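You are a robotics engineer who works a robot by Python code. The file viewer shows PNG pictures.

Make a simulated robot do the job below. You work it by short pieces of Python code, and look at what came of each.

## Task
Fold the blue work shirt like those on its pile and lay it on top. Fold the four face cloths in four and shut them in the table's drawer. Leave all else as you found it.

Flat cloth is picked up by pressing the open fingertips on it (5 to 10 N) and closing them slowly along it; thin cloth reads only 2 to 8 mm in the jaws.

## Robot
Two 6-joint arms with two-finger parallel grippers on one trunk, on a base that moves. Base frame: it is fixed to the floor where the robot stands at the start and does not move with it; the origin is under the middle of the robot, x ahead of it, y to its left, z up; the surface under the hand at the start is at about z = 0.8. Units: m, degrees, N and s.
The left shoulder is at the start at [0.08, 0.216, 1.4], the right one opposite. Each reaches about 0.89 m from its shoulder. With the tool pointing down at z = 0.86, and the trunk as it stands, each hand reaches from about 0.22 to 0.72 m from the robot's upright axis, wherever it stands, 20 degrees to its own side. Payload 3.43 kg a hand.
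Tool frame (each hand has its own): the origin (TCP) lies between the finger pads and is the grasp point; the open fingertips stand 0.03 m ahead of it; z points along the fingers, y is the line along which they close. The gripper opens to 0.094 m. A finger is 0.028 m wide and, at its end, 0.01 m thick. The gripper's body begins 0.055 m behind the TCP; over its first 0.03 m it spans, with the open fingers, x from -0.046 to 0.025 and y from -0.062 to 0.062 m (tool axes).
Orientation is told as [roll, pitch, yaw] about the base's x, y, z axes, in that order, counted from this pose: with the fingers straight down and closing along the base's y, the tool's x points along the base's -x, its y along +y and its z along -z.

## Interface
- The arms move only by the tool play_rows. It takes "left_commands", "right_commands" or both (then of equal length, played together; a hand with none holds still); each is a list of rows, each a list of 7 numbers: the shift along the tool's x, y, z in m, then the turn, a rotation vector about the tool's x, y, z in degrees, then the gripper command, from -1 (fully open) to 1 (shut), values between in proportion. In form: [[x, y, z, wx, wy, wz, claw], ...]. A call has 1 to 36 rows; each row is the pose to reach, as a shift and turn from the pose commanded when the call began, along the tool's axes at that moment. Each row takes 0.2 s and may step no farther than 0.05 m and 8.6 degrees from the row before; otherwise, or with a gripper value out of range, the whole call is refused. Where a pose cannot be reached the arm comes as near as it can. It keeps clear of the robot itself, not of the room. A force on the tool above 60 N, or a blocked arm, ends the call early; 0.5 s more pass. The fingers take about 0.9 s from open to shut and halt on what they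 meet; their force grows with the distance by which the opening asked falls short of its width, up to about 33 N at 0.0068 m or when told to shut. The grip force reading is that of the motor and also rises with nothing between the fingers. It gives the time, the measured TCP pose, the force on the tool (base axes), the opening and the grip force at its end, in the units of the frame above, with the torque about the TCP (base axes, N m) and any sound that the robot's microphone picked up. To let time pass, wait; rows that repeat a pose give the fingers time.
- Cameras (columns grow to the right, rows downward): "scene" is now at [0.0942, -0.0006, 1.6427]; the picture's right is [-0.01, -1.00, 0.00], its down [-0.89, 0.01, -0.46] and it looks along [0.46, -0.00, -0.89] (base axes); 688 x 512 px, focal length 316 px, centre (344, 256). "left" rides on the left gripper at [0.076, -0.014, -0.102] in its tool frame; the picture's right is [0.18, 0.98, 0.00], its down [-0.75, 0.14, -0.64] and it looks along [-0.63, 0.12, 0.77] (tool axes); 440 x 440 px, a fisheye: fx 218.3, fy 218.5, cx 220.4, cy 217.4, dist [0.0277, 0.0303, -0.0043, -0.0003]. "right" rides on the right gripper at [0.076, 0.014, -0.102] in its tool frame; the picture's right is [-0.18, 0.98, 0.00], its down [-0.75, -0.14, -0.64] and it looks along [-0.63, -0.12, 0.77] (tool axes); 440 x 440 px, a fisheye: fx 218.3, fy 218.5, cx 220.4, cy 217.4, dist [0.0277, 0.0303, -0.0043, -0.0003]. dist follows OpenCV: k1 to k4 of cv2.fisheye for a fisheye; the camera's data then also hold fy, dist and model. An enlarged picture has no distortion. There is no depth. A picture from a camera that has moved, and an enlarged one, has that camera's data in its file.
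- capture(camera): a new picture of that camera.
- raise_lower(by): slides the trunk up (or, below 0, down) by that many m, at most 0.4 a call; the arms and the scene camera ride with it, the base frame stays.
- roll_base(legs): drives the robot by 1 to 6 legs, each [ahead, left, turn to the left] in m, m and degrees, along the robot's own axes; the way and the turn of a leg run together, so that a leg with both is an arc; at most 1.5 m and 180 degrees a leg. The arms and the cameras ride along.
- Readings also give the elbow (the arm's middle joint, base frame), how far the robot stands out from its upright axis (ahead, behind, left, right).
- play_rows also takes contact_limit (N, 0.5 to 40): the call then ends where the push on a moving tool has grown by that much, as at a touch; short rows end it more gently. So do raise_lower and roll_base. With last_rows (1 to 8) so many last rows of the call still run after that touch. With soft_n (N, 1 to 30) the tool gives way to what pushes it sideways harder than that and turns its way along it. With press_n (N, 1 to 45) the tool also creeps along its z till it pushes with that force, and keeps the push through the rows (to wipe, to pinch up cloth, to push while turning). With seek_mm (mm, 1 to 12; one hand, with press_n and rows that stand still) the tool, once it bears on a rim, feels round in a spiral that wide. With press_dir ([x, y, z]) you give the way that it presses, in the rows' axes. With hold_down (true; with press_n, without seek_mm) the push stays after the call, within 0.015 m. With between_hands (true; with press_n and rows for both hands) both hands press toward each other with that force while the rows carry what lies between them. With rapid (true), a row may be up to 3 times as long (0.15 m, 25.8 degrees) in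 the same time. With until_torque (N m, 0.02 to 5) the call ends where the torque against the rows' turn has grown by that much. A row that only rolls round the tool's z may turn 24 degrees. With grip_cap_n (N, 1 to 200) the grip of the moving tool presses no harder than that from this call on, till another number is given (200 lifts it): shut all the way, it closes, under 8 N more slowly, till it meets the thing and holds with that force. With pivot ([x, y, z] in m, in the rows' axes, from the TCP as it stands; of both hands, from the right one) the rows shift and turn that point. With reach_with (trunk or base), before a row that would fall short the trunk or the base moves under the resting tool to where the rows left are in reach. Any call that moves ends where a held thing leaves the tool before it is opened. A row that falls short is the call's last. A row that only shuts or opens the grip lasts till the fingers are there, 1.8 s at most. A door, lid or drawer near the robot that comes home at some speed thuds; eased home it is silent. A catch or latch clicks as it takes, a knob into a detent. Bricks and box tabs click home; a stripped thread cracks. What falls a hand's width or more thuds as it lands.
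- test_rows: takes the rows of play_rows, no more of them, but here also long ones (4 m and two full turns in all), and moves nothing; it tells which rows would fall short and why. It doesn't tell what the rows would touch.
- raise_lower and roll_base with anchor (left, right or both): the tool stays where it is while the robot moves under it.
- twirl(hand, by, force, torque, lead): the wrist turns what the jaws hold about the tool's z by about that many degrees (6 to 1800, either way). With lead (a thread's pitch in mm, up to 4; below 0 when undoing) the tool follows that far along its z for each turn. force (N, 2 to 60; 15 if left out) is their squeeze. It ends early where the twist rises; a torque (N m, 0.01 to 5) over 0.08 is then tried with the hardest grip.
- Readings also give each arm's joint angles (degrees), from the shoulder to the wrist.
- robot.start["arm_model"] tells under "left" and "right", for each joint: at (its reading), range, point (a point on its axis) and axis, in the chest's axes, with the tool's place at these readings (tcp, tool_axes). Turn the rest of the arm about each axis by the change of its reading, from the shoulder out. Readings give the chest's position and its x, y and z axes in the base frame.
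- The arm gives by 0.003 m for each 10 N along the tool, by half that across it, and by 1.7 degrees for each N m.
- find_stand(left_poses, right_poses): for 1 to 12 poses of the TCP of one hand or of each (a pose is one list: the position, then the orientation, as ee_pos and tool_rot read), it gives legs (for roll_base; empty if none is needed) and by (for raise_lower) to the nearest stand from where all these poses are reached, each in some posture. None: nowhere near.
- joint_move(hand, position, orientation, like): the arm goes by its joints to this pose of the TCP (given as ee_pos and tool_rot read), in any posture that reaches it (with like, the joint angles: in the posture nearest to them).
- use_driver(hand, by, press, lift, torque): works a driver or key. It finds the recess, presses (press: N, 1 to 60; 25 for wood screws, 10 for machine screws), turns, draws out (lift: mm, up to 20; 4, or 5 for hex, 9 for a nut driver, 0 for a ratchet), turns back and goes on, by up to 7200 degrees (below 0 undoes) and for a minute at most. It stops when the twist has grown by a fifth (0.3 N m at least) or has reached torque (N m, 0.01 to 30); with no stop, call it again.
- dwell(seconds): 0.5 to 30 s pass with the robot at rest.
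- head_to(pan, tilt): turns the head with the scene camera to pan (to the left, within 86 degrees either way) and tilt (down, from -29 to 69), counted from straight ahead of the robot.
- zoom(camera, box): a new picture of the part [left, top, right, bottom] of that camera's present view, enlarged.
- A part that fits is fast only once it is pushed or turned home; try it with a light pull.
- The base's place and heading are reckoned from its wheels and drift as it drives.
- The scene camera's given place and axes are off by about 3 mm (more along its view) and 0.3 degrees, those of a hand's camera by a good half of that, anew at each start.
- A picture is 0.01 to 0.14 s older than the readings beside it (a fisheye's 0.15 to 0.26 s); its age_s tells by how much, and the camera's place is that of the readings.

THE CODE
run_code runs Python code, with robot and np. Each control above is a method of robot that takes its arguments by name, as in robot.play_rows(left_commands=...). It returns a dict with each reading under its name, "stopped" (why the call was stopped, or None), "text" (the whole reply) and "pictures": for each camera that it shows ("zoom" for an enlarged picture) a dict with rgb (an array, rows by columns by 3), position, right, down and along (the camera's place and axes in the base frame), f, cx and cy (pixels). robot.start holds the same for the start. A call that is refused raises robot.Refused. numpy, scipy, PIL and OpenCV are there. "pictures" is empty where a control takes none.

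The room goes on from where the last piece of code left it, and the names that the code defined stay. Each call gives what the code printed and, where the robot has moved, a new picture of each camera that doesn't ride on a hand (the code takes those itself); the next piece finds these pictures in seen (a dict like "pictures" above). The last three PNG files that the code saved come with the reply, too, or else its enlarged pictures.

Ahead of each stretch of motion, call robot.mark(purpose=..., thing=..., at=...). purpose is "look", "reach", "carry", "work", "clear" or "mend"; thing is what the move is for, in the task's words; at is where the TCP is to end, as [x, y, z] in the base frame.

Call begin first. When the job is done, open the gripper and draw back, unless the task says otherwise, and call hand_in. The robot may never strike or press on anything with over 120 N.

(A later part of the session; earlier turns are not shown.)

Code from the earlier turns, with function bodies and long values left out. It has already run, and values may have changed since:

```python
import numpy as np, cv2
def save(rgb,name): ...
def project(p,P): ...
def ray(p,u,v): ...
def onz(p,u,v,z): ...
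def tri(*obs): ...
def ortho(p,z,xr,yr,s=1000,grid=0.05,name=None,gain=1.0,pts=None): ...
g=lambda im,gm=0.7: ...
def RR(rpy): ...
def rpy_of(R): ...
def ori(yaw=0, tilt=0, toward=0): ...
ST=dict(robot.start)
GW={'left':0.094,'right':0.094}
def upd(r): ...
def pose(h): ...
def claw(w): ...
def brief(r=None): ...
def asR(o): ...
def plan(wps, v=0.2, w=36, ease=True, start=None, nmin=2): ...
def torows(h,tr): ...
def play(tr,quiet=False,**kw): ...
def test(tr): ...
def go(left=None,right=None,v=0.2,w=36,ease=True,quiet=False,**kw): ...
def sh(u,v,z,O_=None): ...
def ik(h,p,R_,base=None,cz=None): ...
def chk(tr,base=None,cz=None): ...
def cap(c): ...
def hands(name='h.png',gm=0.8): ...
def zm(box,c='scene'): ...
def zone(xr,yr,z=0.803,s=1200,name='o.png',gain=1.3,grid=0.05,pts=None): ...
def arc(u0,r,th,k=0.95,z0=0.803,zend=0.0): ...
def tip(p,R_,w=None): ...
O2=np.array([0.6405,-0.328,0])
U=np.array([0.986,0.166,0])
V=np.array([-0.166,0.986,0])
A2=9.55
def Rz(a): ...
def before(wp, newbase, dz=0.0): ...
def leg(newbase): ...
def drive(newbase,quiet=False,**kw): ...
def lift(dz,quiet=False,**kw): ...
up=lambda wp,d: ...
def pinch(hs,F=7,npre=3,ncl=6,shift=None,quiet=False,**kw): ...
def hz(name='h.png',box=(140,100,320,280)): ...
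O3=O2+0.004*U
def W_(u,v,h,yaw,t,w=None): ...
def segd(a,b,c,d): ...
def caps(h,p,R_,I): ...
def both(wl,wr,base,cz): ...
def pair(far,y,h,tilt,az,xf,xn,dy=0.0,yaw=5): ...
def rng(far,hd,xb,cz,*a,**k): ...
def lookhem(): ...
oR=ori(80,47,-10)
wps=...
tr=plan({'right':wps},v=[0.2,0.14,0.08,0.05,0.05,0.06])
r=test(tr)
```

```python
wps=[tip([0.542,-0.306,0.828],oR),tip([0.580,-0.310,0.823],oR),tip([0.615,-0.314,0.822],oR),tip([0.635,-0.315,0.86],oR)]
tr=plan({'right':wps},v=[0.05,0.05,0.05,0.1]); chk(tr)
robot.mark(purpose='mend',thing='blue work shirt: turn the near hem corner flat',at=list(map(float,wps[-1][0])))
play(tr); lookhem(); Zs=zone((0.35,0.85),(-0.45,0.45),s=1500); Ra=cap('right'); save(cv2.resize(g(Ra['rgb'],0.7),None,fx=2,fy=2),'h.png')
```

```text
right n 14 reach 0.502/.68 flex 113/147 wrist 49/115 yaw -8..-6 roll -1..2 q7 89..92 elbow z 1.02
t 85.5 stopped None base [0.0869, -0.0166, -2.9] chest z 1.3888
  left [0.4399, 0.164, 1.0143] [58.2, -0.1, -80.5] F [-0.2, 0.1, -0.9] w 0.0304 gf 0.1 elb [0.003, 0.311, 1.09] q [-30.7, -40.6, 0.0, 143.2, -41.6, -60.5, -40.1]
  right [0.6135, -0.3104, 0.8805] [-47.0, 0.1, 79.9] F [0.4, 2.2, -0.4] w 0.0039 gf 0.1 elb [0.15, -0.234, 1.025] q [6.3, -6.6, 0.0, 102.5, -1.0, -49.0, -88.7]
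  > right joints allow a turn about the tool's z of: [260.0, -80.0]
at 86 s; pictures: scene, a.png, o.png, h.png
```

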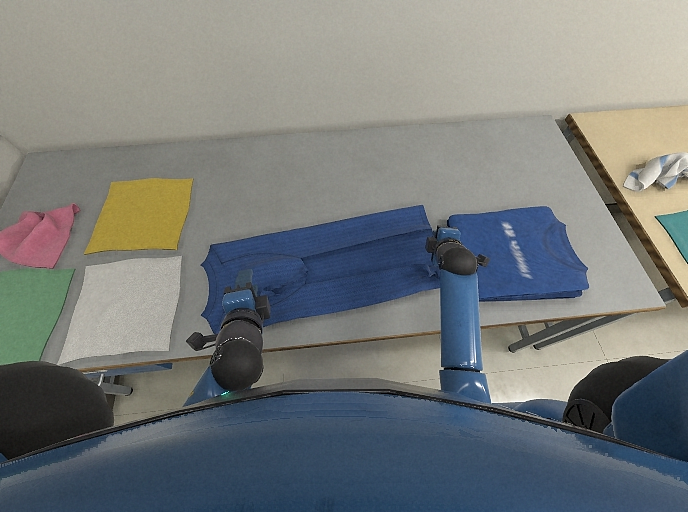

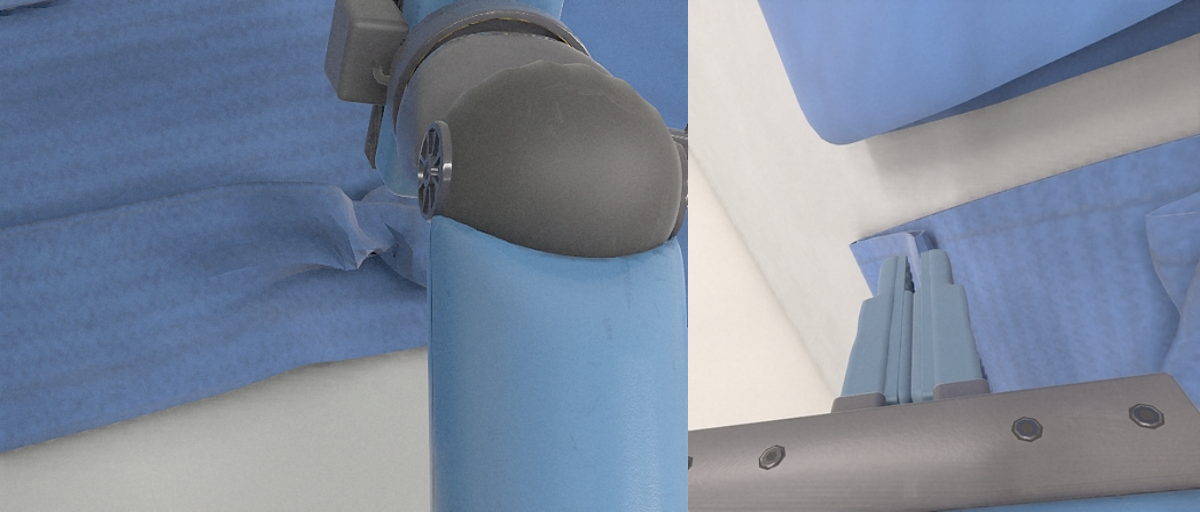

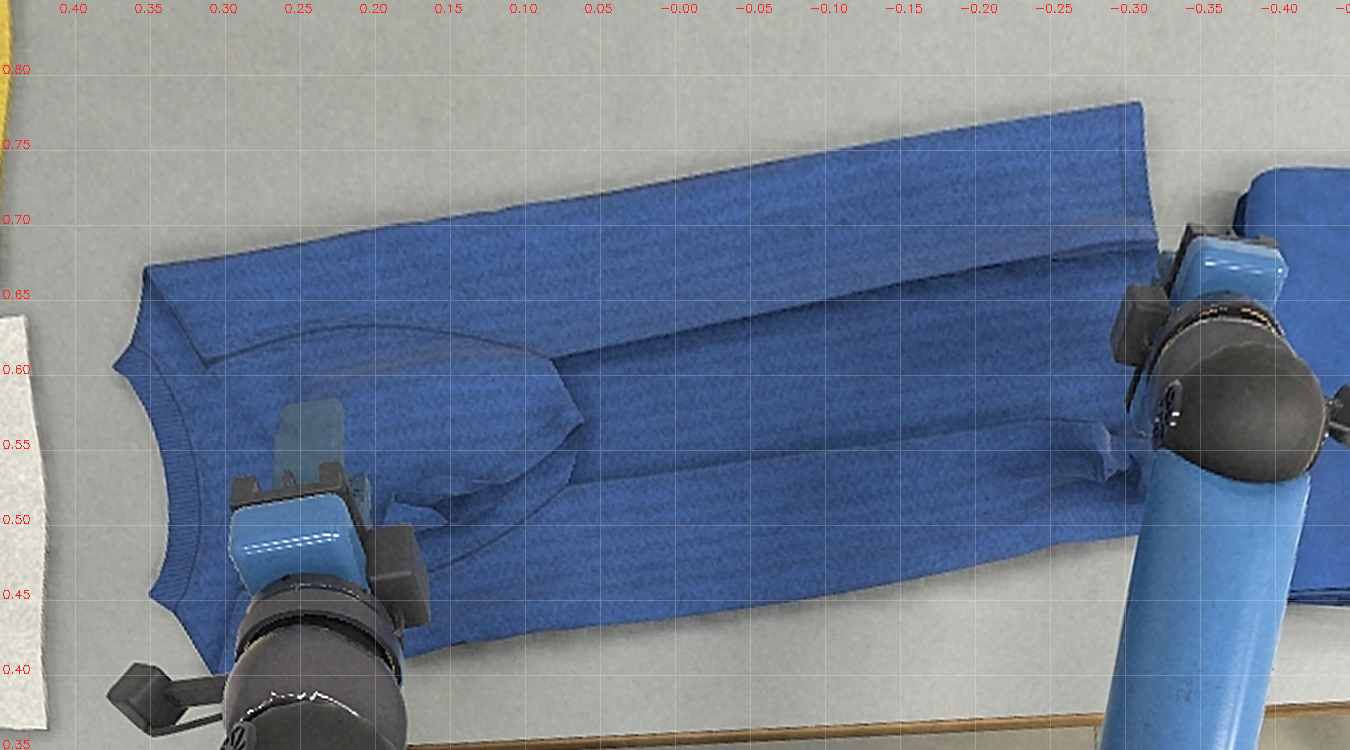

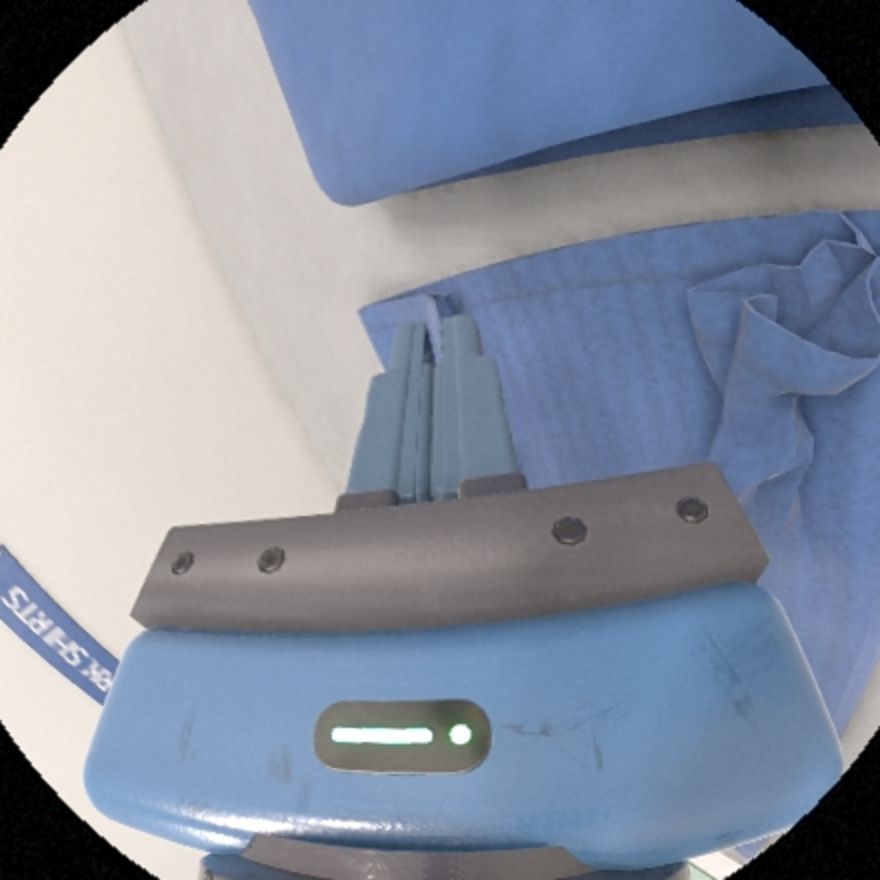

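```python
from scipy.optimize import differential_evolution, minimize
def marg(wl,wr,base,cz,detail=False):
    Il=ik('left',wl[0],wl[1],base,cz); Ir=ik('right',wr[0],wr[1],base,cz)
    cl=min(segd(a,b,c,d)-r1-r2 for a,b,r1 in caps('left',wl[0],wl[1],Il) for c,d,r2 in caps('right',wr[0],wr[1],Ir))
    B=Rz(base[2]); o=np.array([base[0],base[1],0]); ms={'arms':(cl-0.02)*300}
    for n,I in(('L',Il),('R',Ir)):
        tc=min(np.hypot(*((B.T@(I['E']+s*(I['W']-I['E'])-o))[:2]+[0.03,0])) for s in(0,0.3,0.6,1))
        ms.update({n+'body':(tc-0.175)*300,n+'reach':(0.678-I['reach'])*400,n+'flex':146-I['flex'],n+'wrist':114.5-I['wrist'],n+'yaw':105-abs(I['yaw']),n+'roll':160-abs(I['roll']),n+'q7':168-abs(I['q7']),n+'elb':(I['E'][2]-0.89)*300})
    k=min(ms,key=ms.get)
    return (round(ms[k],1),k) if detail else ms[k]
def PS(u,v,h,yaw,t,az,w=None,O_=None): return tip(sh(u,v,0.803+h,O3 if O_ is None else O_),ori(yaw,t,az),w)
uf,un=0.115,-0.125
def y1(x):
    xb,yb,hd,cz,a1,tm,azl,azr,a2,tm2=x; h=0.165
    b0=[xb,yb,hd]; vend=0.615; ride=vend-a2-(0.037+a1); b1=[xb+ride*V[0],yb+ride*V[1],hd]
    P=[(PS(uf,0.021,0,A2,0,0),PS(un,0.021,0,A2,0,0),b0),
       (PS(uf,0.037+a1*0.4,h*0.5,A2,tm*0.55,azl),PS(un,0.037+a1*0.4,h*0.5,A2,tm*0.55,azr),b0),
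       (PS(uf,0.037+a1,h,A2,tm,azl),PS(un,0.037+a1,h,A2,tm,azr),b0),
       (PS(uf,vend-a2*0.4,0.105,A2,(tm+55)/2,(azl+A2-90)/2),PS(un,vend-a2*0.4,0.105,A2,(tm+55)/2,(azr+A2-90)/2),b1),
       (PS(uf,vend,0.04,A2,55,A2-90),PS(un,vend,0.04,A2,55,A2-90),b1)]
    return P,cz,ride,b0,b1
def cost(x):
    P,cz,*_=y1(x); return -min(marg(a,b,bb,cz) for a,b,bb in P)
res=differential_evolution(cost,[(0.08,0.165),(-0.15,0.25),(-65,-10),(1.3,1.5),(0.05,0.15),(10,50),(-90,0),(-90,20),(0.07,0.16),(0,1)],seed=1,maxiter=40,popsize=8,polish=False)
print(np.round(res.x,3),res.fun); P,cz,ride,b0,b1=y1(res.x); print([marg(a,b,bb,cz,True) for a,b,bb in P],ride,b0,b1)
```

```text
[ 1.6500e-01  8.2000e-02 -4.5421e+01  1.3050e+00  5.1000e-02  4.5740e+01
 -2.7499e+01  3.9000e-02  7.0000e-02  2.5700e-01] -7.841840101460399
[(np.float64(8.7), 'Rwrist'), (np.float64(14.1), 'Rwrist'), (np.float64(14.3), 'Rflex'), (np.float64(14.3), 'Rbody'), (np.float64(7.8), 'Rbody')] 0.45655396703610973 [np.float64(0.16484627090752454), np.float64(0.08167275526322398), np.float64(-45.42149228069644)] [np.float64(0.08905831237953032), np.float64(0.5318349667608282), np.float64(-45.42149228069644)]
at 86 s; pictures: none, as the robot has not moved
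```

```python
def cost(x):
    x=x.copy(); x[3]=1.389
    P,cz,*_=y1(x); m=min(marg(a,b,bb,cz) for a,b,bb in P)
    tw=x[5]*(abs(np.sin(np.radians(x[6]+80)))+abs(np.sin(np.radians(x[7]+80))))
    return -min(m,4)*3+tw*0.05-x[8]*30
res=differential_evolution(cost,[(0.08,0.16),(-0.15,0.25),(-65,-10),(1.3,1.5),(0.05,0.15),(10,50),(-90,0),(-90,20),(0.07,0.16),(0,1)],seed=1,maxiter=60,popsize=8,polish=False)
X1=res.x.copy(); X1[3]=1.389
print(np.round(X1,3),res.fun); P,cz,ride,b0,b1=y1(X1); print([marg(a,b,bb,cz,True) for a,b,bb in P],ride,np.round(b0,3),np.round(b1,3))
for a,b,bb in P:
    test({'left':[before(a[:2]+(0.03,),bb)],'right':[before(b[:2]+(0.03,),bb)]})
```

```text
[ 1.6000e-01  6.2000e-02 -4.9870e+01  1.3890e+00  5.0000e-02  2.9938e+01
 -8.4945e+01 -7.7899e+01  7.1000e-02  1.4000e-02] -11.301535151925979
[(np.float64(3.1), 'Lreach'), (np.float64(14.8), 'Rwrist'), (np.float64(6.3), 'Rwrist'), (np.float64(8.8), 'Rbody'), (np.float64(3.1), 'arms')] 0.4572040842799365 [  0.16    0.062 -49.87 ] [  0.084   0.513 -49.87 ]
every row is in reach
every row is in reach
every row is in reach
right hand would fall short: row 1 (row 1: the arm would meet the robot's body; short by 0.025 m and 1.0 degrees; no clear posture reaches the last pose from here; it does with the base 0.0 m ahead and 0.1 to the left; it does with the tool turned by [8.0, 13.0, 0.0] degrees about the base axes; with reach_with the robot looks for a place from which the rows are in reach)
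right hand would fall short: row 1 (row 1: the arm would meet the robot's body; short by 0.091 m and 5.0 degrees; no clear posture reaches the last pose from here; it does with the base -0.071 m ahead and 0.071 to the left; it does with the tool turned by [22.0, 11.0, 17.0] degrees about the base axes; with reach_with the robot looks for a place from which the rows are in reach)
at 86 s; pictures: scene
```

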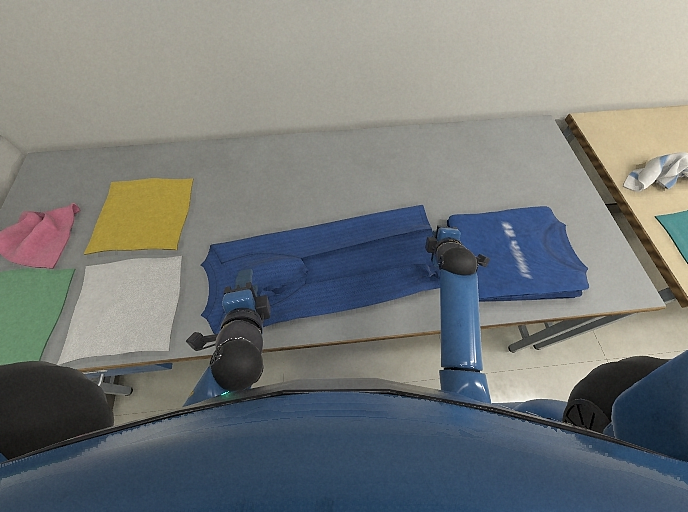

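```python
for a,b,bb in P[2:]: print({k:np.round(v,2) for k,v in ik('right',b[0],b[1],bb,cz).items() if k in('yaw','sh','flex','reach')})
bnow=ST['robot x, y, heading']; Bn=Rz(bnow[2]); czn=ST['chest position'][2]
def probe(yaw,r,dz):
    S=np.array([bnow[0],bnow[1],czn])+Bn@np.array([0.0796,-0.2156,0]); az=yaw+bnow[2]
    W=S+r*np.array([np.cos(np.radians(az)),np.sin(np.radians(az)),0])-[0,0,dz]
    R_=ori(az,35,az); p=W+0.205*R_[:,2]
    far=before(tip([0.62,0.55,0.95],ori(0,20,30),0.03),[0,0,0])
    t=robot.test_rows(right_commands=torows('right',[(p,R_,0.03)]),left_commands=torows('left',[far]))['text']
    return ('right hand would' not in t), t
for dz in(0.42,0.33,0.24):
  for r in(0.25,0.32,0.39,0.46):
    s=''
    for yaw in(-45,-30,30,40,50,60,70,80,90):
        ok,t=probe(yaw,r,dz); s+=' %d:%s'%(yaw,'ok' if ok else ('B' if 'body' in t else 'x'))
    S=np.zeros(3); I=ik('right',np.array([0.0796+r,-0.2156,1.4-dz-0.205]),ori(),[0,0,0],1.4)
    print(dz,r,'sh %.0f elbow r %.2f'%(I['sh'],I['E'][0]-0.0796),s)
```

```text
{'yaw': np.float64(48.62), 'reach': np.float64(0.49), 'flex': np.float64(101.94), 'sh': np.float64(16.61)}
{'yaw': np.float64(59.71), 'reach': np.float64(0.53), 'flex': np.float64(91.48), 'sh': np.float64(12.13)}
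{'yaw': np.float64(67.86), 'reach': np.float64(0.6), 'flex': np.float64(69.67), 'sh': np.float64(14.41)}
0.42 0.25 sh -16 elbow r -0.06  -45:B -30:ok 30:ok 40:ok 50:ok 60:ok 70:B 80:B 90:B
0.42 0.32 sh -5 elbow r 0.01  -45:ok -30:ok 30:ok 40:ok 50:ok 60:ok 70:B 80:B 90:B
0.42 0.39 sh 6 elbow r 0.08  -45:ok -30:ok 30:ok 40:ok 50:ok 60:B 70:B 80:B 90:B
0.42 0.46 sh 19 elbow r 0.15  -45:ok -30:ok 30:ok 40:ok 50:ok 60:B 70:B 80:B 90:B
0.33 0.25 sh -17 elbow r -0.07  -45:B -30:ok 30:ok 40:ok 50:ok 60:ok 70:B 80:B 90:B
0.33 0.32 sh -6 elbow r 0.00  -45:ok -30:ok 30:ok 40:ok 50:ok 60:ok 70:B 80:B 90:B
0.33 0.39 sh 5 elbow r 0.07  -45:ok -30:ok 30:ok 40:ok 50:ok 60:B 70:B 80:B 90:B
0.33 0.46 sh 17 elbow r 0.14  -45:ok -30:ok 30:ok 40:ok 50:ok 60:B 70:B 80:B 90:B
0.24 0.25 sh -13 elbow r -0.05  -45:B -30:ok 30:ok 40:ok 50:ok 60:ok 70:B 80:B 90:B
0.24 0.32 sh -2 elbow r 0.03  -45:ok -30:ok 30:ok 40:ok 50:ok 60:ok 70:B 80:B 90:B
0.24 0.39 sh 9 elbow r 0.09  -45:ok -30:ok 30:ok 40:ok 50:ok 60:B 70:B 80:B 90:B
0.24 0.46 sh 19 elbow r 0.15  -45:ok -30:ok 30:ok 40:ok 50:ok 60:B 70:B 80:B 90:B
at 86 s; pictures: scene
```

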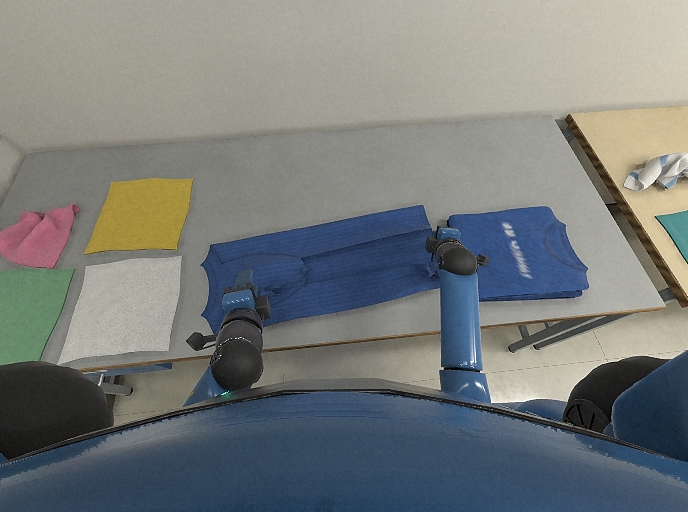

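```python
def marg(wl,wr,base,cz,detail=False):
    ms={}; II={}
    for n,h,w_ in(('L','left',wl),('R','right',wr)):
        if w_ is None: continue
        I=II[n]=ik(h,w_[0],w_[1],base,cz); B=Rz(base[2]); o=np.array([base[0],base[1],0])
        tc=np.hypot(*((B.T@(I['E']-o))[:2]+[0.03,0]))
        ms.update({n+'body':(tc-0.17)*300,n+'in':56-(I['yaw'] if n=='R' else -I['yaw']),n+'reach':(0.678-I['reach'])*400,n+'flex':146-I['flex'],n+'wrist':114.5-I['wrist'],n+'yaw':105-abs(I['yaw']),n+'roll':160-abs(I['roll']),n+'q7':168-abs(I['q7']),n+'elb':(I['E'][2]-0.89)*300})
    if len(II)==2:
        cl=min(segd(a,b,c,d)-r1-r2 for a,b,r1 in caps('left',wl[0],wl[1],II['L']) for c,d,r2 in caps('right',wr[0],wr[1],II['R'])); ms['arms']=(cl-0.02)*300
    k=min(ms,key=ms.get)
    return (round(float(ms[k]),1),k) if detail else ms[k]
def y1(x):
    xb,yb,hd,cz,a1,tm,azl,azr,a2,te=x; h=0.16
    b0=[xb,yb,hd]; vend=0.615; ride=vend-a2-(0.037+a1); b1=[xb+ride*V[0],yb+ride*V[1],hd]
    P=[(PS(uf,0.021,0,A2,0,0),PS(un,0.021,0,A2,0,0),b0),
       (PS(uf,0.037+a1*0.4,h*0.5,A2,tm*0.55,azl),PS(un,0.037+a1*0.4,h*0.5,A2,tm*0.55,azr),b0),
       (PS(uf,0.037+a1,h,A2,tm,azl),PS(un,0.037+a1,h,A2,tm,azr),b0),
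       (PS(uf,vend-a2*0.4,0.105,A2,(tm+te)/2,(azl+A2-90)/2),PS(un,vend-a2*0.4,0.105,A2,(tm+te)/2,(azr+A2-90)/2),b1),
       (PS(uf,vend,0.04,A2,te,A2-90),PS(un,vend,0.04,A2,te,A2-90),b1)]
    return P,cz,ride,b0,b1
def cost(x):
    P,cz,*_=y1(x); m=min(marg(a,b,bb,cz) for a,b,bb in P)
    tw=x[5]*(abs(np.sin(np.radians(x[6]+80)))+abs(np.sin(np.radians(x[7]+80))))
    return -min(m,3)*3+tw*0.05-x[8]*30-x[9]*0.1
res=differential_evolution(cost,[(0.08,0.165),(-0.15,0.35),(-65,-10),(1.3,1.45),(0.035,0.15),(10,50),(-90,0),(-90,20),(0.05,0.16),(40,55)],seed=1,maxiter=80,popsize=8,polish=False)
X1=res.x.copy()
print(np.round(X1,3),res.fun); P,cz,ride,b0,b1=y1(X1); print([marg(a,b,bb,cz,True) for a,b,bb in P],ride,np.round(b0,3),np.round(b1,3))
for a,b,bb in P:
    test({'left':[before(a[:2]+(0.03,),bb,cz-czn)],'right':[before(b[:2]+(0.03,),bb,cz-czn)]})
```

```text
[ 1.5500e-01  1.0600e-01 -4.7803e+01  1.3010e+00  3.7000e-02  3.9267e+01
 -8.0677e+01 -7.9369e+01  5.4000e-02  4.4398e+01] -15.021108142929624
[(3.4, 'Lreach'), (5.7, 'Rwrist'), (3.5, 'Rwrist'), (7.1, 'Rin'), (3.1, 'Rin')] 0.4869402426945595 [  0.155   0.106 -47.803] [  0.074   0.586 -47.803]
every row is in reach
every row is in reach
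every row is in reach
every row is in reach
every row is in reach
at 86 s; pictures: scene
```

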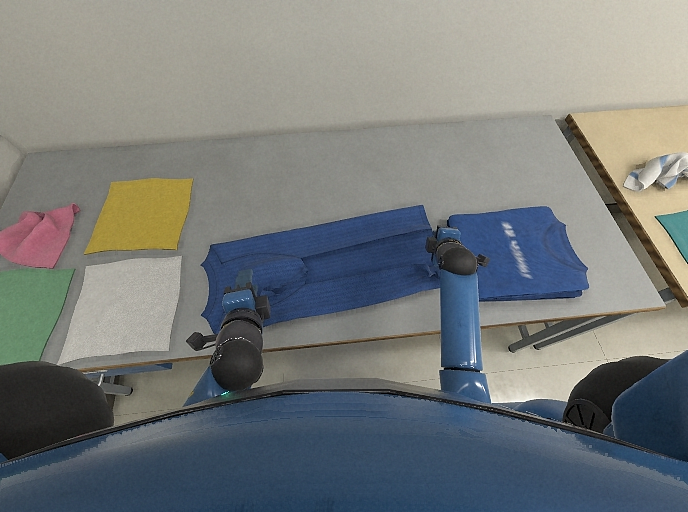

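```python
robot.mark(purpose='reach',thing='blue work shirt: both hem corners',at=list(map(float,P[0][1][0])))
drive([0.155,0.106,-47.8],anchor='right',quiet=True)
lift(1.301-ST['chest position'][2],anchor='right')
Zs=zone((0.35,0.85),(-0.45,0.15),s=1500)
```

```text
t 94.0 stopped None base [0.1522, 0.1084, -47.5] chest z 1.3008
  left [0.5301, -0.0143, 0.9274] [58.2, -0.1, -125.3] F [0.6, 0.1, -0.6] w 0.0304 gf 0.0 elb [0.323, 0.398, 1.002] q [-30.6, -40.7, 0.0, 143.4, -41.6, -60.5, -40.2]
  right [0.6129, -0.31, 0.8818] [-47.1, 0.3, 79.9] F [2.3, 1.4, -2.3] w 0.0039 gf 0.0 elb [0.177, -0.155, 0.966] q [-23.6, 17.2, 0.0, 89.5, 11.4, -60.9, -105.4]
at 94 s; pictures: scene, o.png
```

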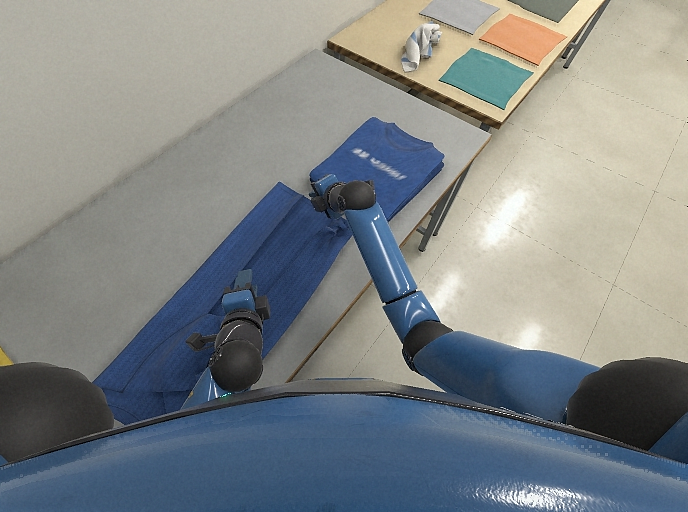

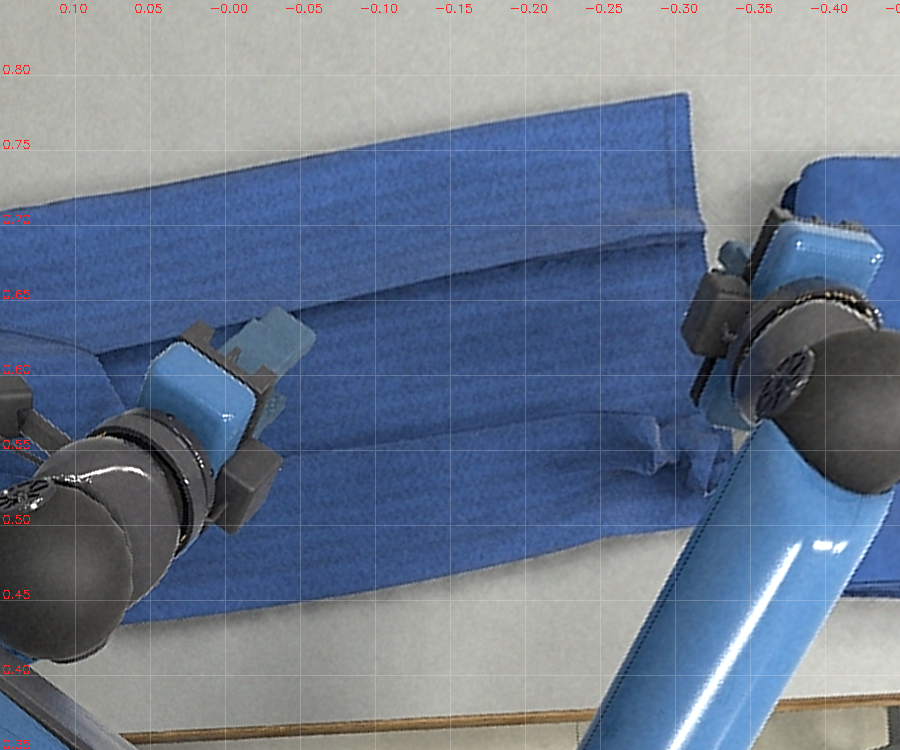

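```python
O3=O3+np.array([0.005,0.003,0]); YL=A2-180
b0=ST['robot x, y, heading']; czn=ST['chest position'][2]
for v_,h_,t_ in((0.021,0,0),(0.075,0.15,39),(0.128,0.04,45)):
    print(marg(PS(uf,v_,h_,YL,t_,-80),PS(un,v_,h_,A2,t_,-80),b0,czn,True), ik('left',*PS(uf,v_,h_,YL,t_,-80)[:2])['q7'])
gL=PS(uf,0.022,0.006,YL,0,0,0.038); gR=PS(un,0.020,0.010,A2,0,0,0.040)
tr=plan({'left':[PS(0.07,0.13,0.075,-155,28,-40,0.036),PS(uf,0.026,0.035,YL,3,-45,0.038),gL],'right':[PS(-0.08,0.02,0.075,40,20,-15,0.03),PS(un,0.020,0.04,A2+2,2,0,0.04),gR]},v=[0.2,0.16,0.07],w=41)
chk(tr); r=test(tr)
if 'every row' in r['text']:
    robot.mark(purpose='reach',thing='blue work shirt: both hem corners',at=list(map(float,gL[0])))
    play(tr); La,Ra=hands()
```

```text
(1.4, 'Lreach') -119.86507648559576
(4.5, 'Rwrist') -123.6057806602455
(3.1, 'Rin') -137.9220958366571
left n 17 reach 0.671/.68 flex 143/147 wrist 98/115 yaw -28..-3 roll 0..38 q7 -120..-45 elbow z 0.94
right n 17 reach 0.586/.68 flex 94/147 wrist 108/115 yaw 21..24 roll -0..11 q7 35..104 elbow z 0.97
every row is in reach
t 97.8 stopped None base [0.1522, 0.1085, -47.5] chest z 1.3009
  left [0.7589, -0.2841, 0.8388] [0.0, 0.1, -170.4] F [-1.0, 0.4, 2.2] w 0.0363 gf 0.0 elb [0.559, -0.041, 1.101] q [-3.0, 50.8, 0.0, 35.6, 0.0, -86.4, -119.8]
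  right [0.5226, -0.3256, 0.8423] [-0.1, 0.1, 9.8] F [0.6, 1.0, 0.6] w 0.041 gf 0.0 elb [0.237, -0.188, 1.004] q [-22.0, 29.6, 0.0, 74.9, -0.1, -104.4, -35.5]
  > left joints allow a turn about the tool's z of: [50.0, -290.0] | right joints allow a turn about the tool's z of: [200.0, -130.0]
at 98 s; pictures: scene, h.png
```

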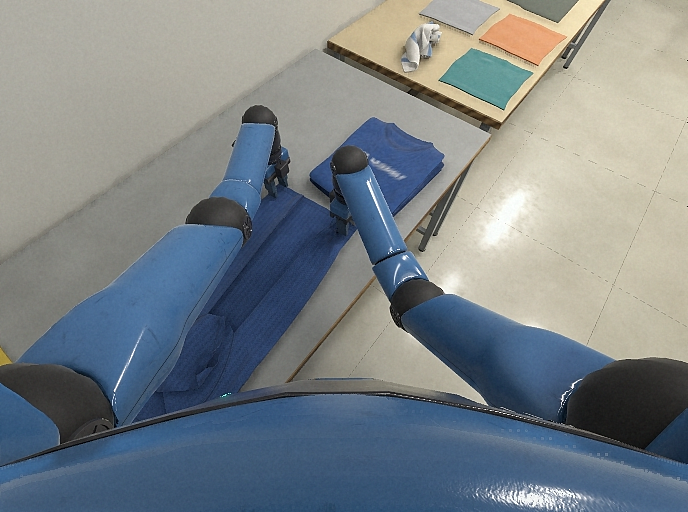

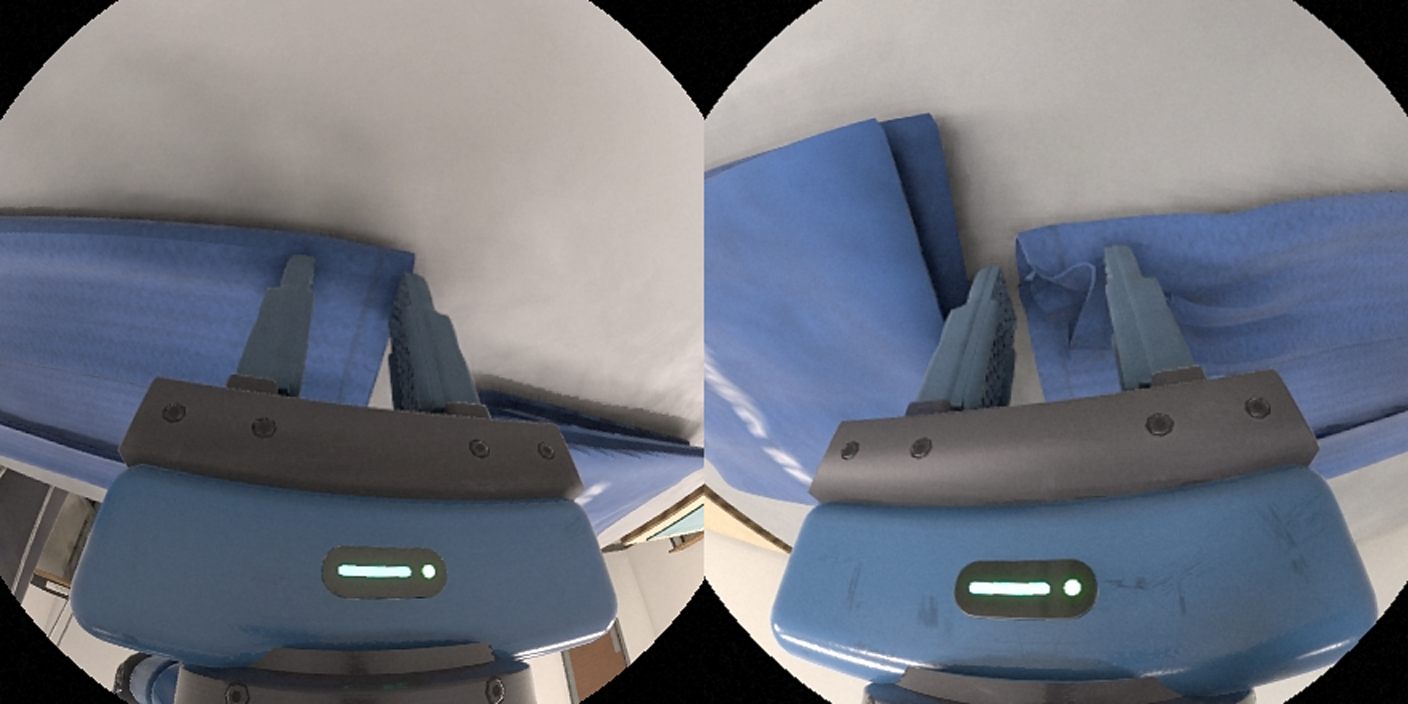

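```python
def uv_(p,O_=None): d=np.array(p)-(O3 if O_ is None else O_); return np.round([d@U,d@V],4)
cl_=onz(La,414/1.6,254/1.6,0.805); cr_=onz(Ra,(1016-704)/1.6,238/1.6,0.805); cr2=onz(Ra,(1030-704)/1.6,340/1.6,0.803)
print(uv_(cl_),uv_(cr_),uv_(cr2),uv_(pose('left')[0]),uv_(pose('right')[0]))
def pinch(hs,F=7,npre=3,ncl=6,shift=None,pre=None,quiet=False,**kw):
    cmds={}
    for h in hs:
        w0=GW[h]; p0,R0_=pose(h)
        d=R0_.T@np.array(shift[h],float) if shift and h in shift else np.zeros(3); d[2]=0
        e=R0_.T@np.array(pre[h],float) if pre and h in pre else np.zeros(3)
        fr=[0]*npre+list(np.linspace(0,1,ncl+1)[1:])+[1]
        cmds[h+'_commands']=[[*map(float,e+d*f),0,0,0,claw(w0*(1-f))] for f in fr]; GW[h]=0.0
    r=upd(robot.play_rows(**cmds,press_n=F,**kw))
    if not quiet: brief(r)
    return r
dvl=(uv_(cl_)[1]+0.007+0.018)-uv_(pose('left')[0])[1]; dvr=(uv_(cr_)[1]+0.007+0.0205)-uv_(pose('right')[0])[1]
print(dvl,dvr)
robot.mark(purpose='work',thing='blue work shirt: pinch the hem corners',at=list(map(float,gL[0])))
pl,_=pose('left'); pr,_=pose('right')
go(left=[(pl+dvl*V+0.004*U+[0,0,-0.001],None,None)],right=[(pr+dvr*V-0.004*U+[0,0,-0.003],None,None)],v=0.05,ease=False,quiet=True)
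pinch(['left','right'],shift={'left':0.015*V,'right':0.015*V},npre=4)
hz();
```

```text
[ 0.1349 -0.0014] [-0.1494  0.0069] [-0.0931 -0.0001] [0.1146 0.0215] [-0.1253  0.0198]
0.002100000000000001 0.014599999999999998
t 101.7 stopped None base [0.1522, 0.1084, -47.5] chest z 1.3009
  left [0.7602, -0.2682, 0.8355] [0.2, 0.1, -170.5] F [-0.6, -2.3, 6.7] w 0.007 gf 8.6 elb [0.555, -0.027, 1.082] q [-1.8, 47.1, 0.0, 42.0, 0.1, -89.0, -121.1]
  right [0.5142, -0.2972, 0.8348] [-0.4, -0.3, 9.8] F [-0.4, -0.2, 6.1] w 0.0039 gf 33.2 elb [0.223, -0.172, 0.991] q [-24.5, 25.9, 0.0, 79.4, -0.2, -105.0, -33.0]
  > left joints allow a turn about the tool's z of: [50.0, -290.0] | right joints allow a turn about the tool's z of: [200.0, -140.0]
at 102 s; pictures: scene, h.png
```

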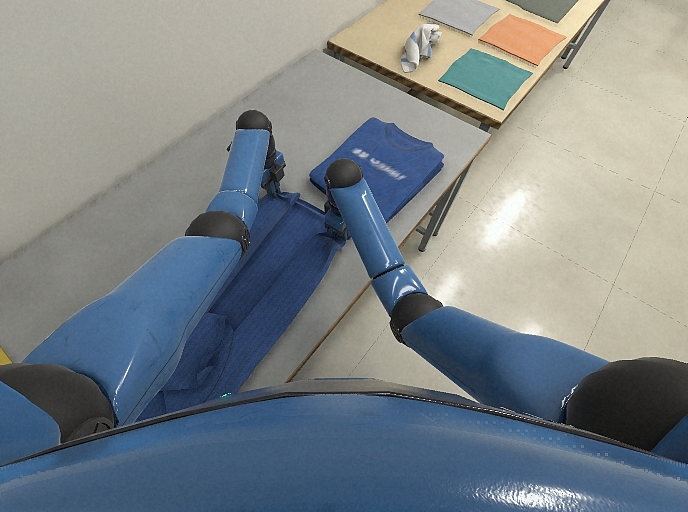

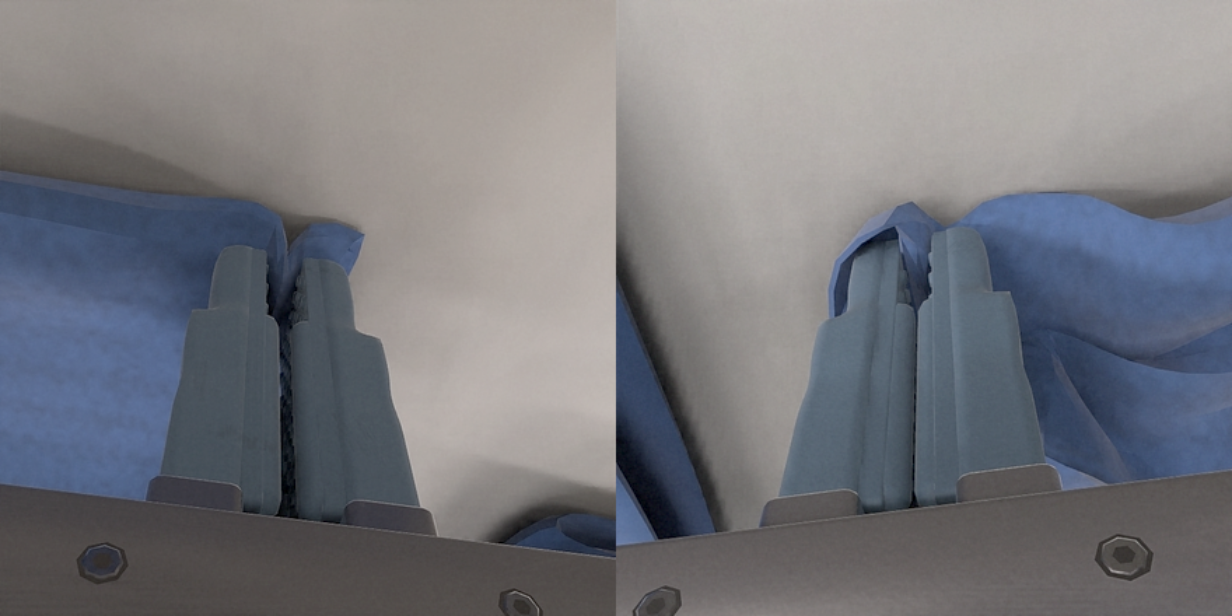

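```python
ufl,unr=0.118,-0.129; AZ=A2-90
s1={'left':[PS(ufl,0.055,0.07,YL,20,AZ),PS(ufl,0.082,0.15,YL,39,AZ)],'right':[PS(unr,0.066,0.07,A2,20,AZ),PS(unr,0.090,0.15,A2,39,AZ)]}
tr=plan(s1,v=0.13); chk(tr); r=test(tr)
if 'every row' in r['text']:
    robot.mark(purpose='work',thing='blue work shirt: fold the hem up to the collar',at=list(map(float,PS(ufl,0.61,0.04,YL,45,AZ)[0])))
    play(tr); La,Ra=hands()
```

```text
left n 8 reach 0.652/.68 flex 103/147 wrist 96/115 yaw -2..10 roll -26..-1 q7 -124..-121 elbow z 0.98
right n 8 reach 0.563/.68 flex 107/147 wrist 112/115 yaw 25..45 roll -42..-2 q7 31..33 elbow z 0.97
every row is in reach
t 105.0 stopped None base [0.1522, 0.1084, -47.5] chest z 1.3008
  left [0.7492, -0.2043, 0.9728] [38.6, -0.2, -170.4] F [-2.0, 1.4, -1.2] w 0.0062 gf 6.0 elb [0.504, 0.09, 0.98] q [10.7, 22.4, 0.0, 102.8, 25.7, -94.8, -124.2]
  right [0.5052, -0.2386, 0.9731] [-38.7, 0.3, 9.4] F [1.1, -0.2, 0.3] w 0.0035 gf 33.4 elb [0.208, -0.102, 0.974] q [-45.6, 20.3, 0.0, 106.2, -41.3, -111.6, -32.4]
  > left joints allow a turn about the tool's z of: [40.0, -290.0] | right joints allow a turn about the tool's z of: [200.0, -140.0]
at 105 s; pictures: scene, h.png
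```

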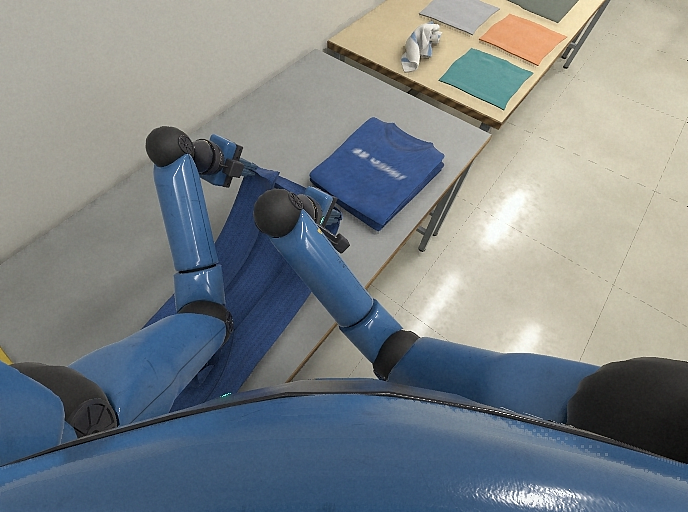

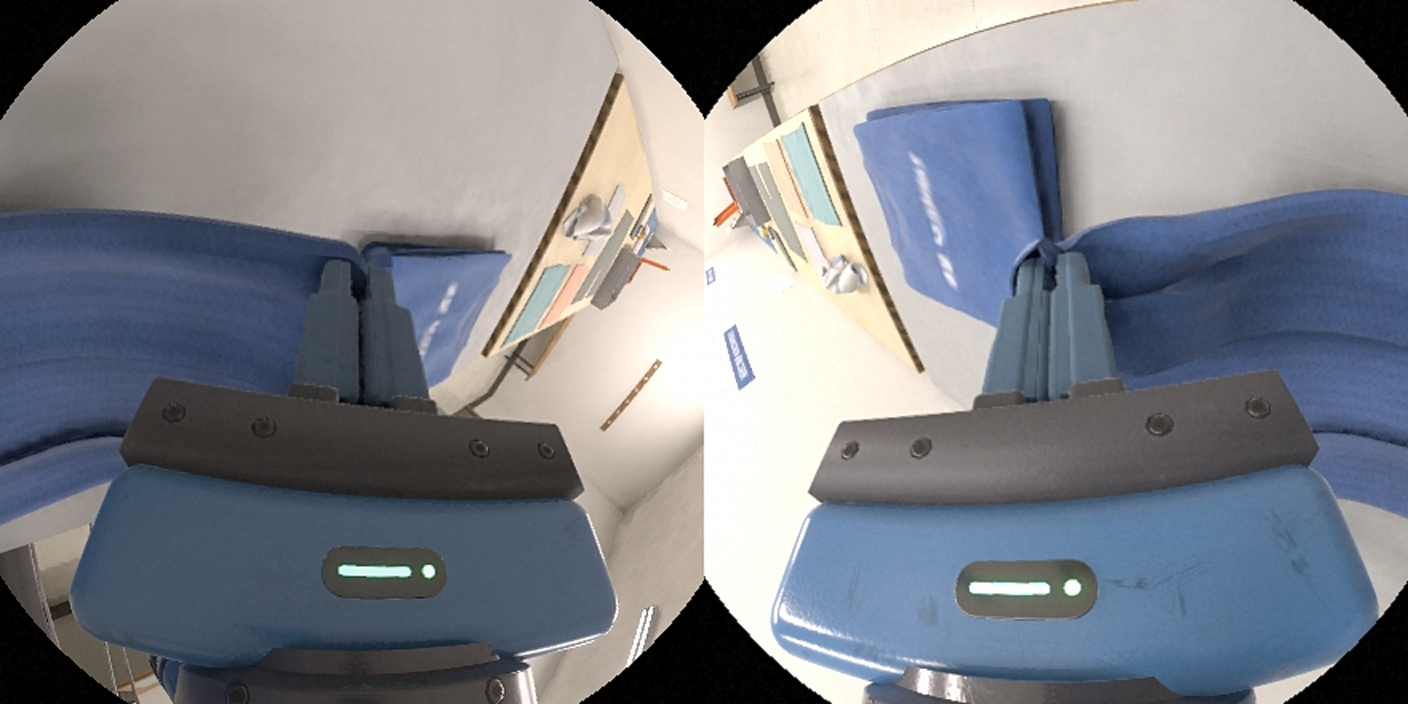

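```python
b=ST['robot x, y, heading']
drive([b[0]+0.44*V[0],b[1]+0.44*V[1],b[2]])
Zs=zone((0.3,0.85),(-0.15,0.45),s=1500); La,Ra=hands()
```

```text
t 108.7 stopped None base [0.0834, 0.5393, -47.8] chest z 1.3008
  left [0.6785, 0.2243, 0.972] [38.7, 0.0, -170.5] F [-1.8, 0.7, -0.7] w 0.0062 gf 6.0 elb [0.432, 0.521, 0.98] q [10.8, 22.3, 0.0, 103.0, 25.7, -94.5, -124.4]
  right [0.4343, 0.1897, 0.9719] [-38.6, 0.3, 9.4] F [1.0, 0.0, -0.3] w 0.0035 gf 33.5 elb [0.136, 0.327, 0.974] q [-45.6, 20.3, 0.0, 106.1, -41.2, -111.6, -32.4]
at 109 s; pictures: scene, o.png, h.png
```

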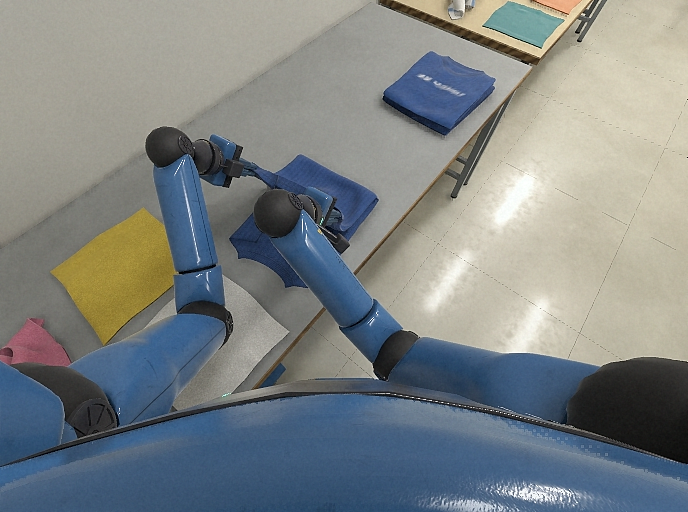

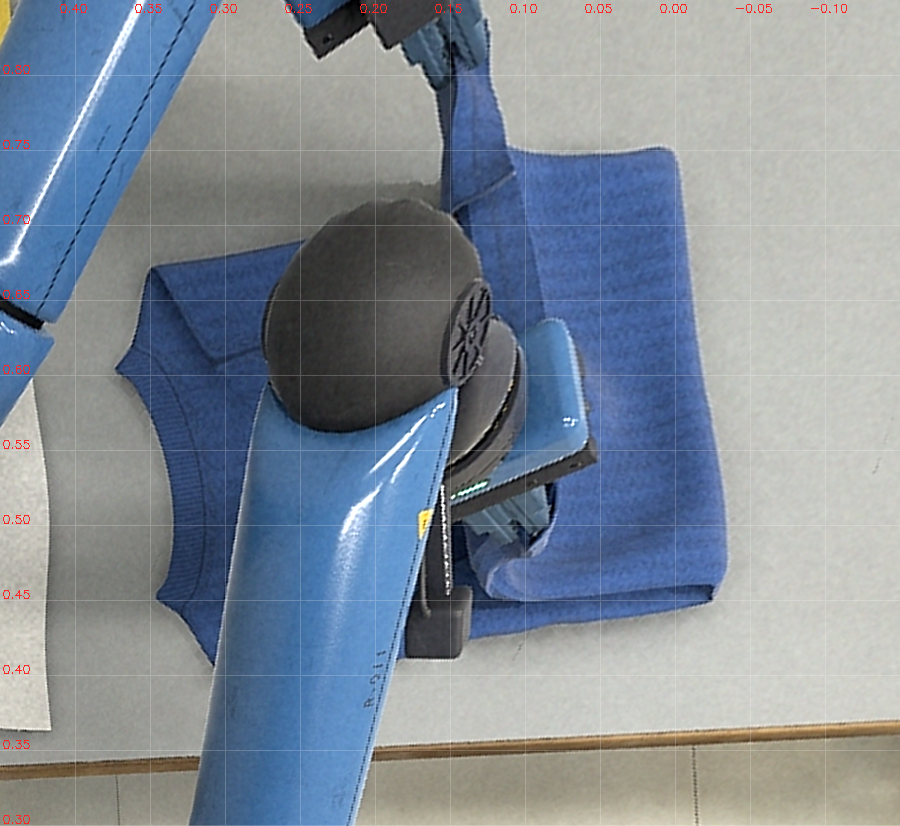

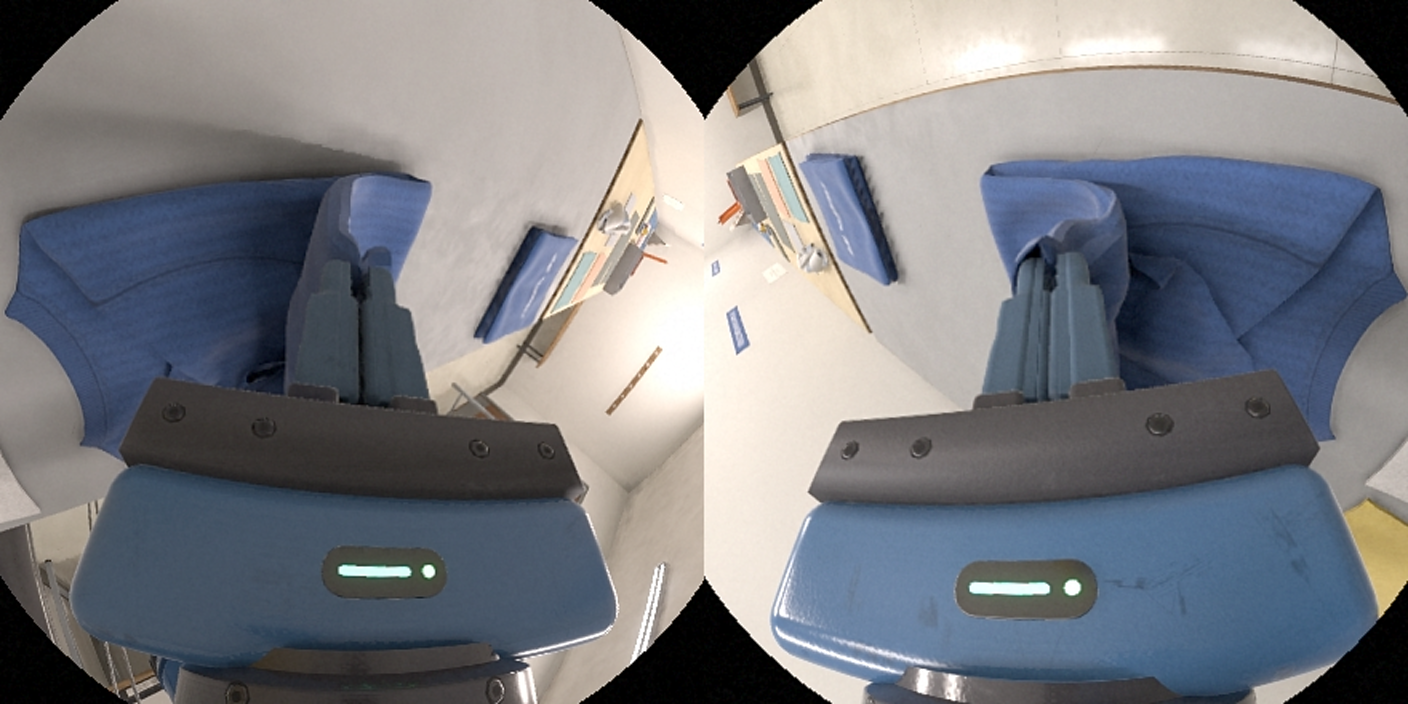

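```python
O3=O2+0.004*U+np.array([-0.002,-0.002,0])
b=ST['robot x, y, heading']; NB=[b[0]+0.085*V[0],b[1]+0.085*V[1],b[2]]
s2={'left':[PS(ufl,0.567,0.100,YL,46,AZ),PS(ufl,0.606,0.042,YL,54,AZ)],'right':[PS(unr,0.565,0.100,A2,46,AZ),PS(unr,0.594,0.042,A2,54,AZ)]}
print([marg(s2['left'][i],s2['right'][i],NB,czn,True) for i in(0,1)],marg(pose('left'),pose('right'),NB,czn,True))
robot.mark(purpose='work',thing='blue work shirt: fold the hem up to the collar',at=list(map(float,s2['left'][-1][0])))
drive(NB,anchor='both',quiet=True)
tr=plan(s2,v=0.1); chk(tr); r=test(tr)
if 'every row' in r['text']:
    play(tr); Zs=zone((0.3,0.85),(-0.15,0.45),s=1500); La,Ra=hands()
```

```text
[(14.3, 'Rin'), (7.8, 'Rin')] (10.2, 'Rwrist')
left n 10 reach 0.545/.68 flex 94/147 wrist 86/115 yaw 5..14 roll -40..-23 q7 -142..-122 elbow z 0.95
right n 10 reach 0.532/.68 flex 101/147 wrist 104/115 yaw 35..48 roll -53..-37 q7 15..37 elbow z 0.95
every row is in reach
t 114.2 stopped None base [0.0633, 0.6222, -47.6] chest z 1.3008
  left [0.6538, 0.3126, 0.8626] [54.1, -0.1, -170.3] F [-0.9, 1.9, -1.8] w 0.0062 gf 5.9 elb [0.361, 0.652, 0.951] q [13.9, 10.0, 0.0, 92.5, 40.5, -65.5, -141.4]
  right [0.4122, 0.2595, 0.863] [-53.9, -0.1, 9.5] F [2.7, 1.1, 0.4] w 0.0035 gf 33.0 elb [0.066, 0.418, 0.953] q [-48.4, 11.1, 0.0, 91.2, -53.0, -90.5, -14.8]
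  > left joints allow a turn about the tool's z of: [30.0, -310.0] | right joints allow a turn about the tool's z of: [180.0, -150.0]
at 114 s; pictures: scene, o.png, h.png
```

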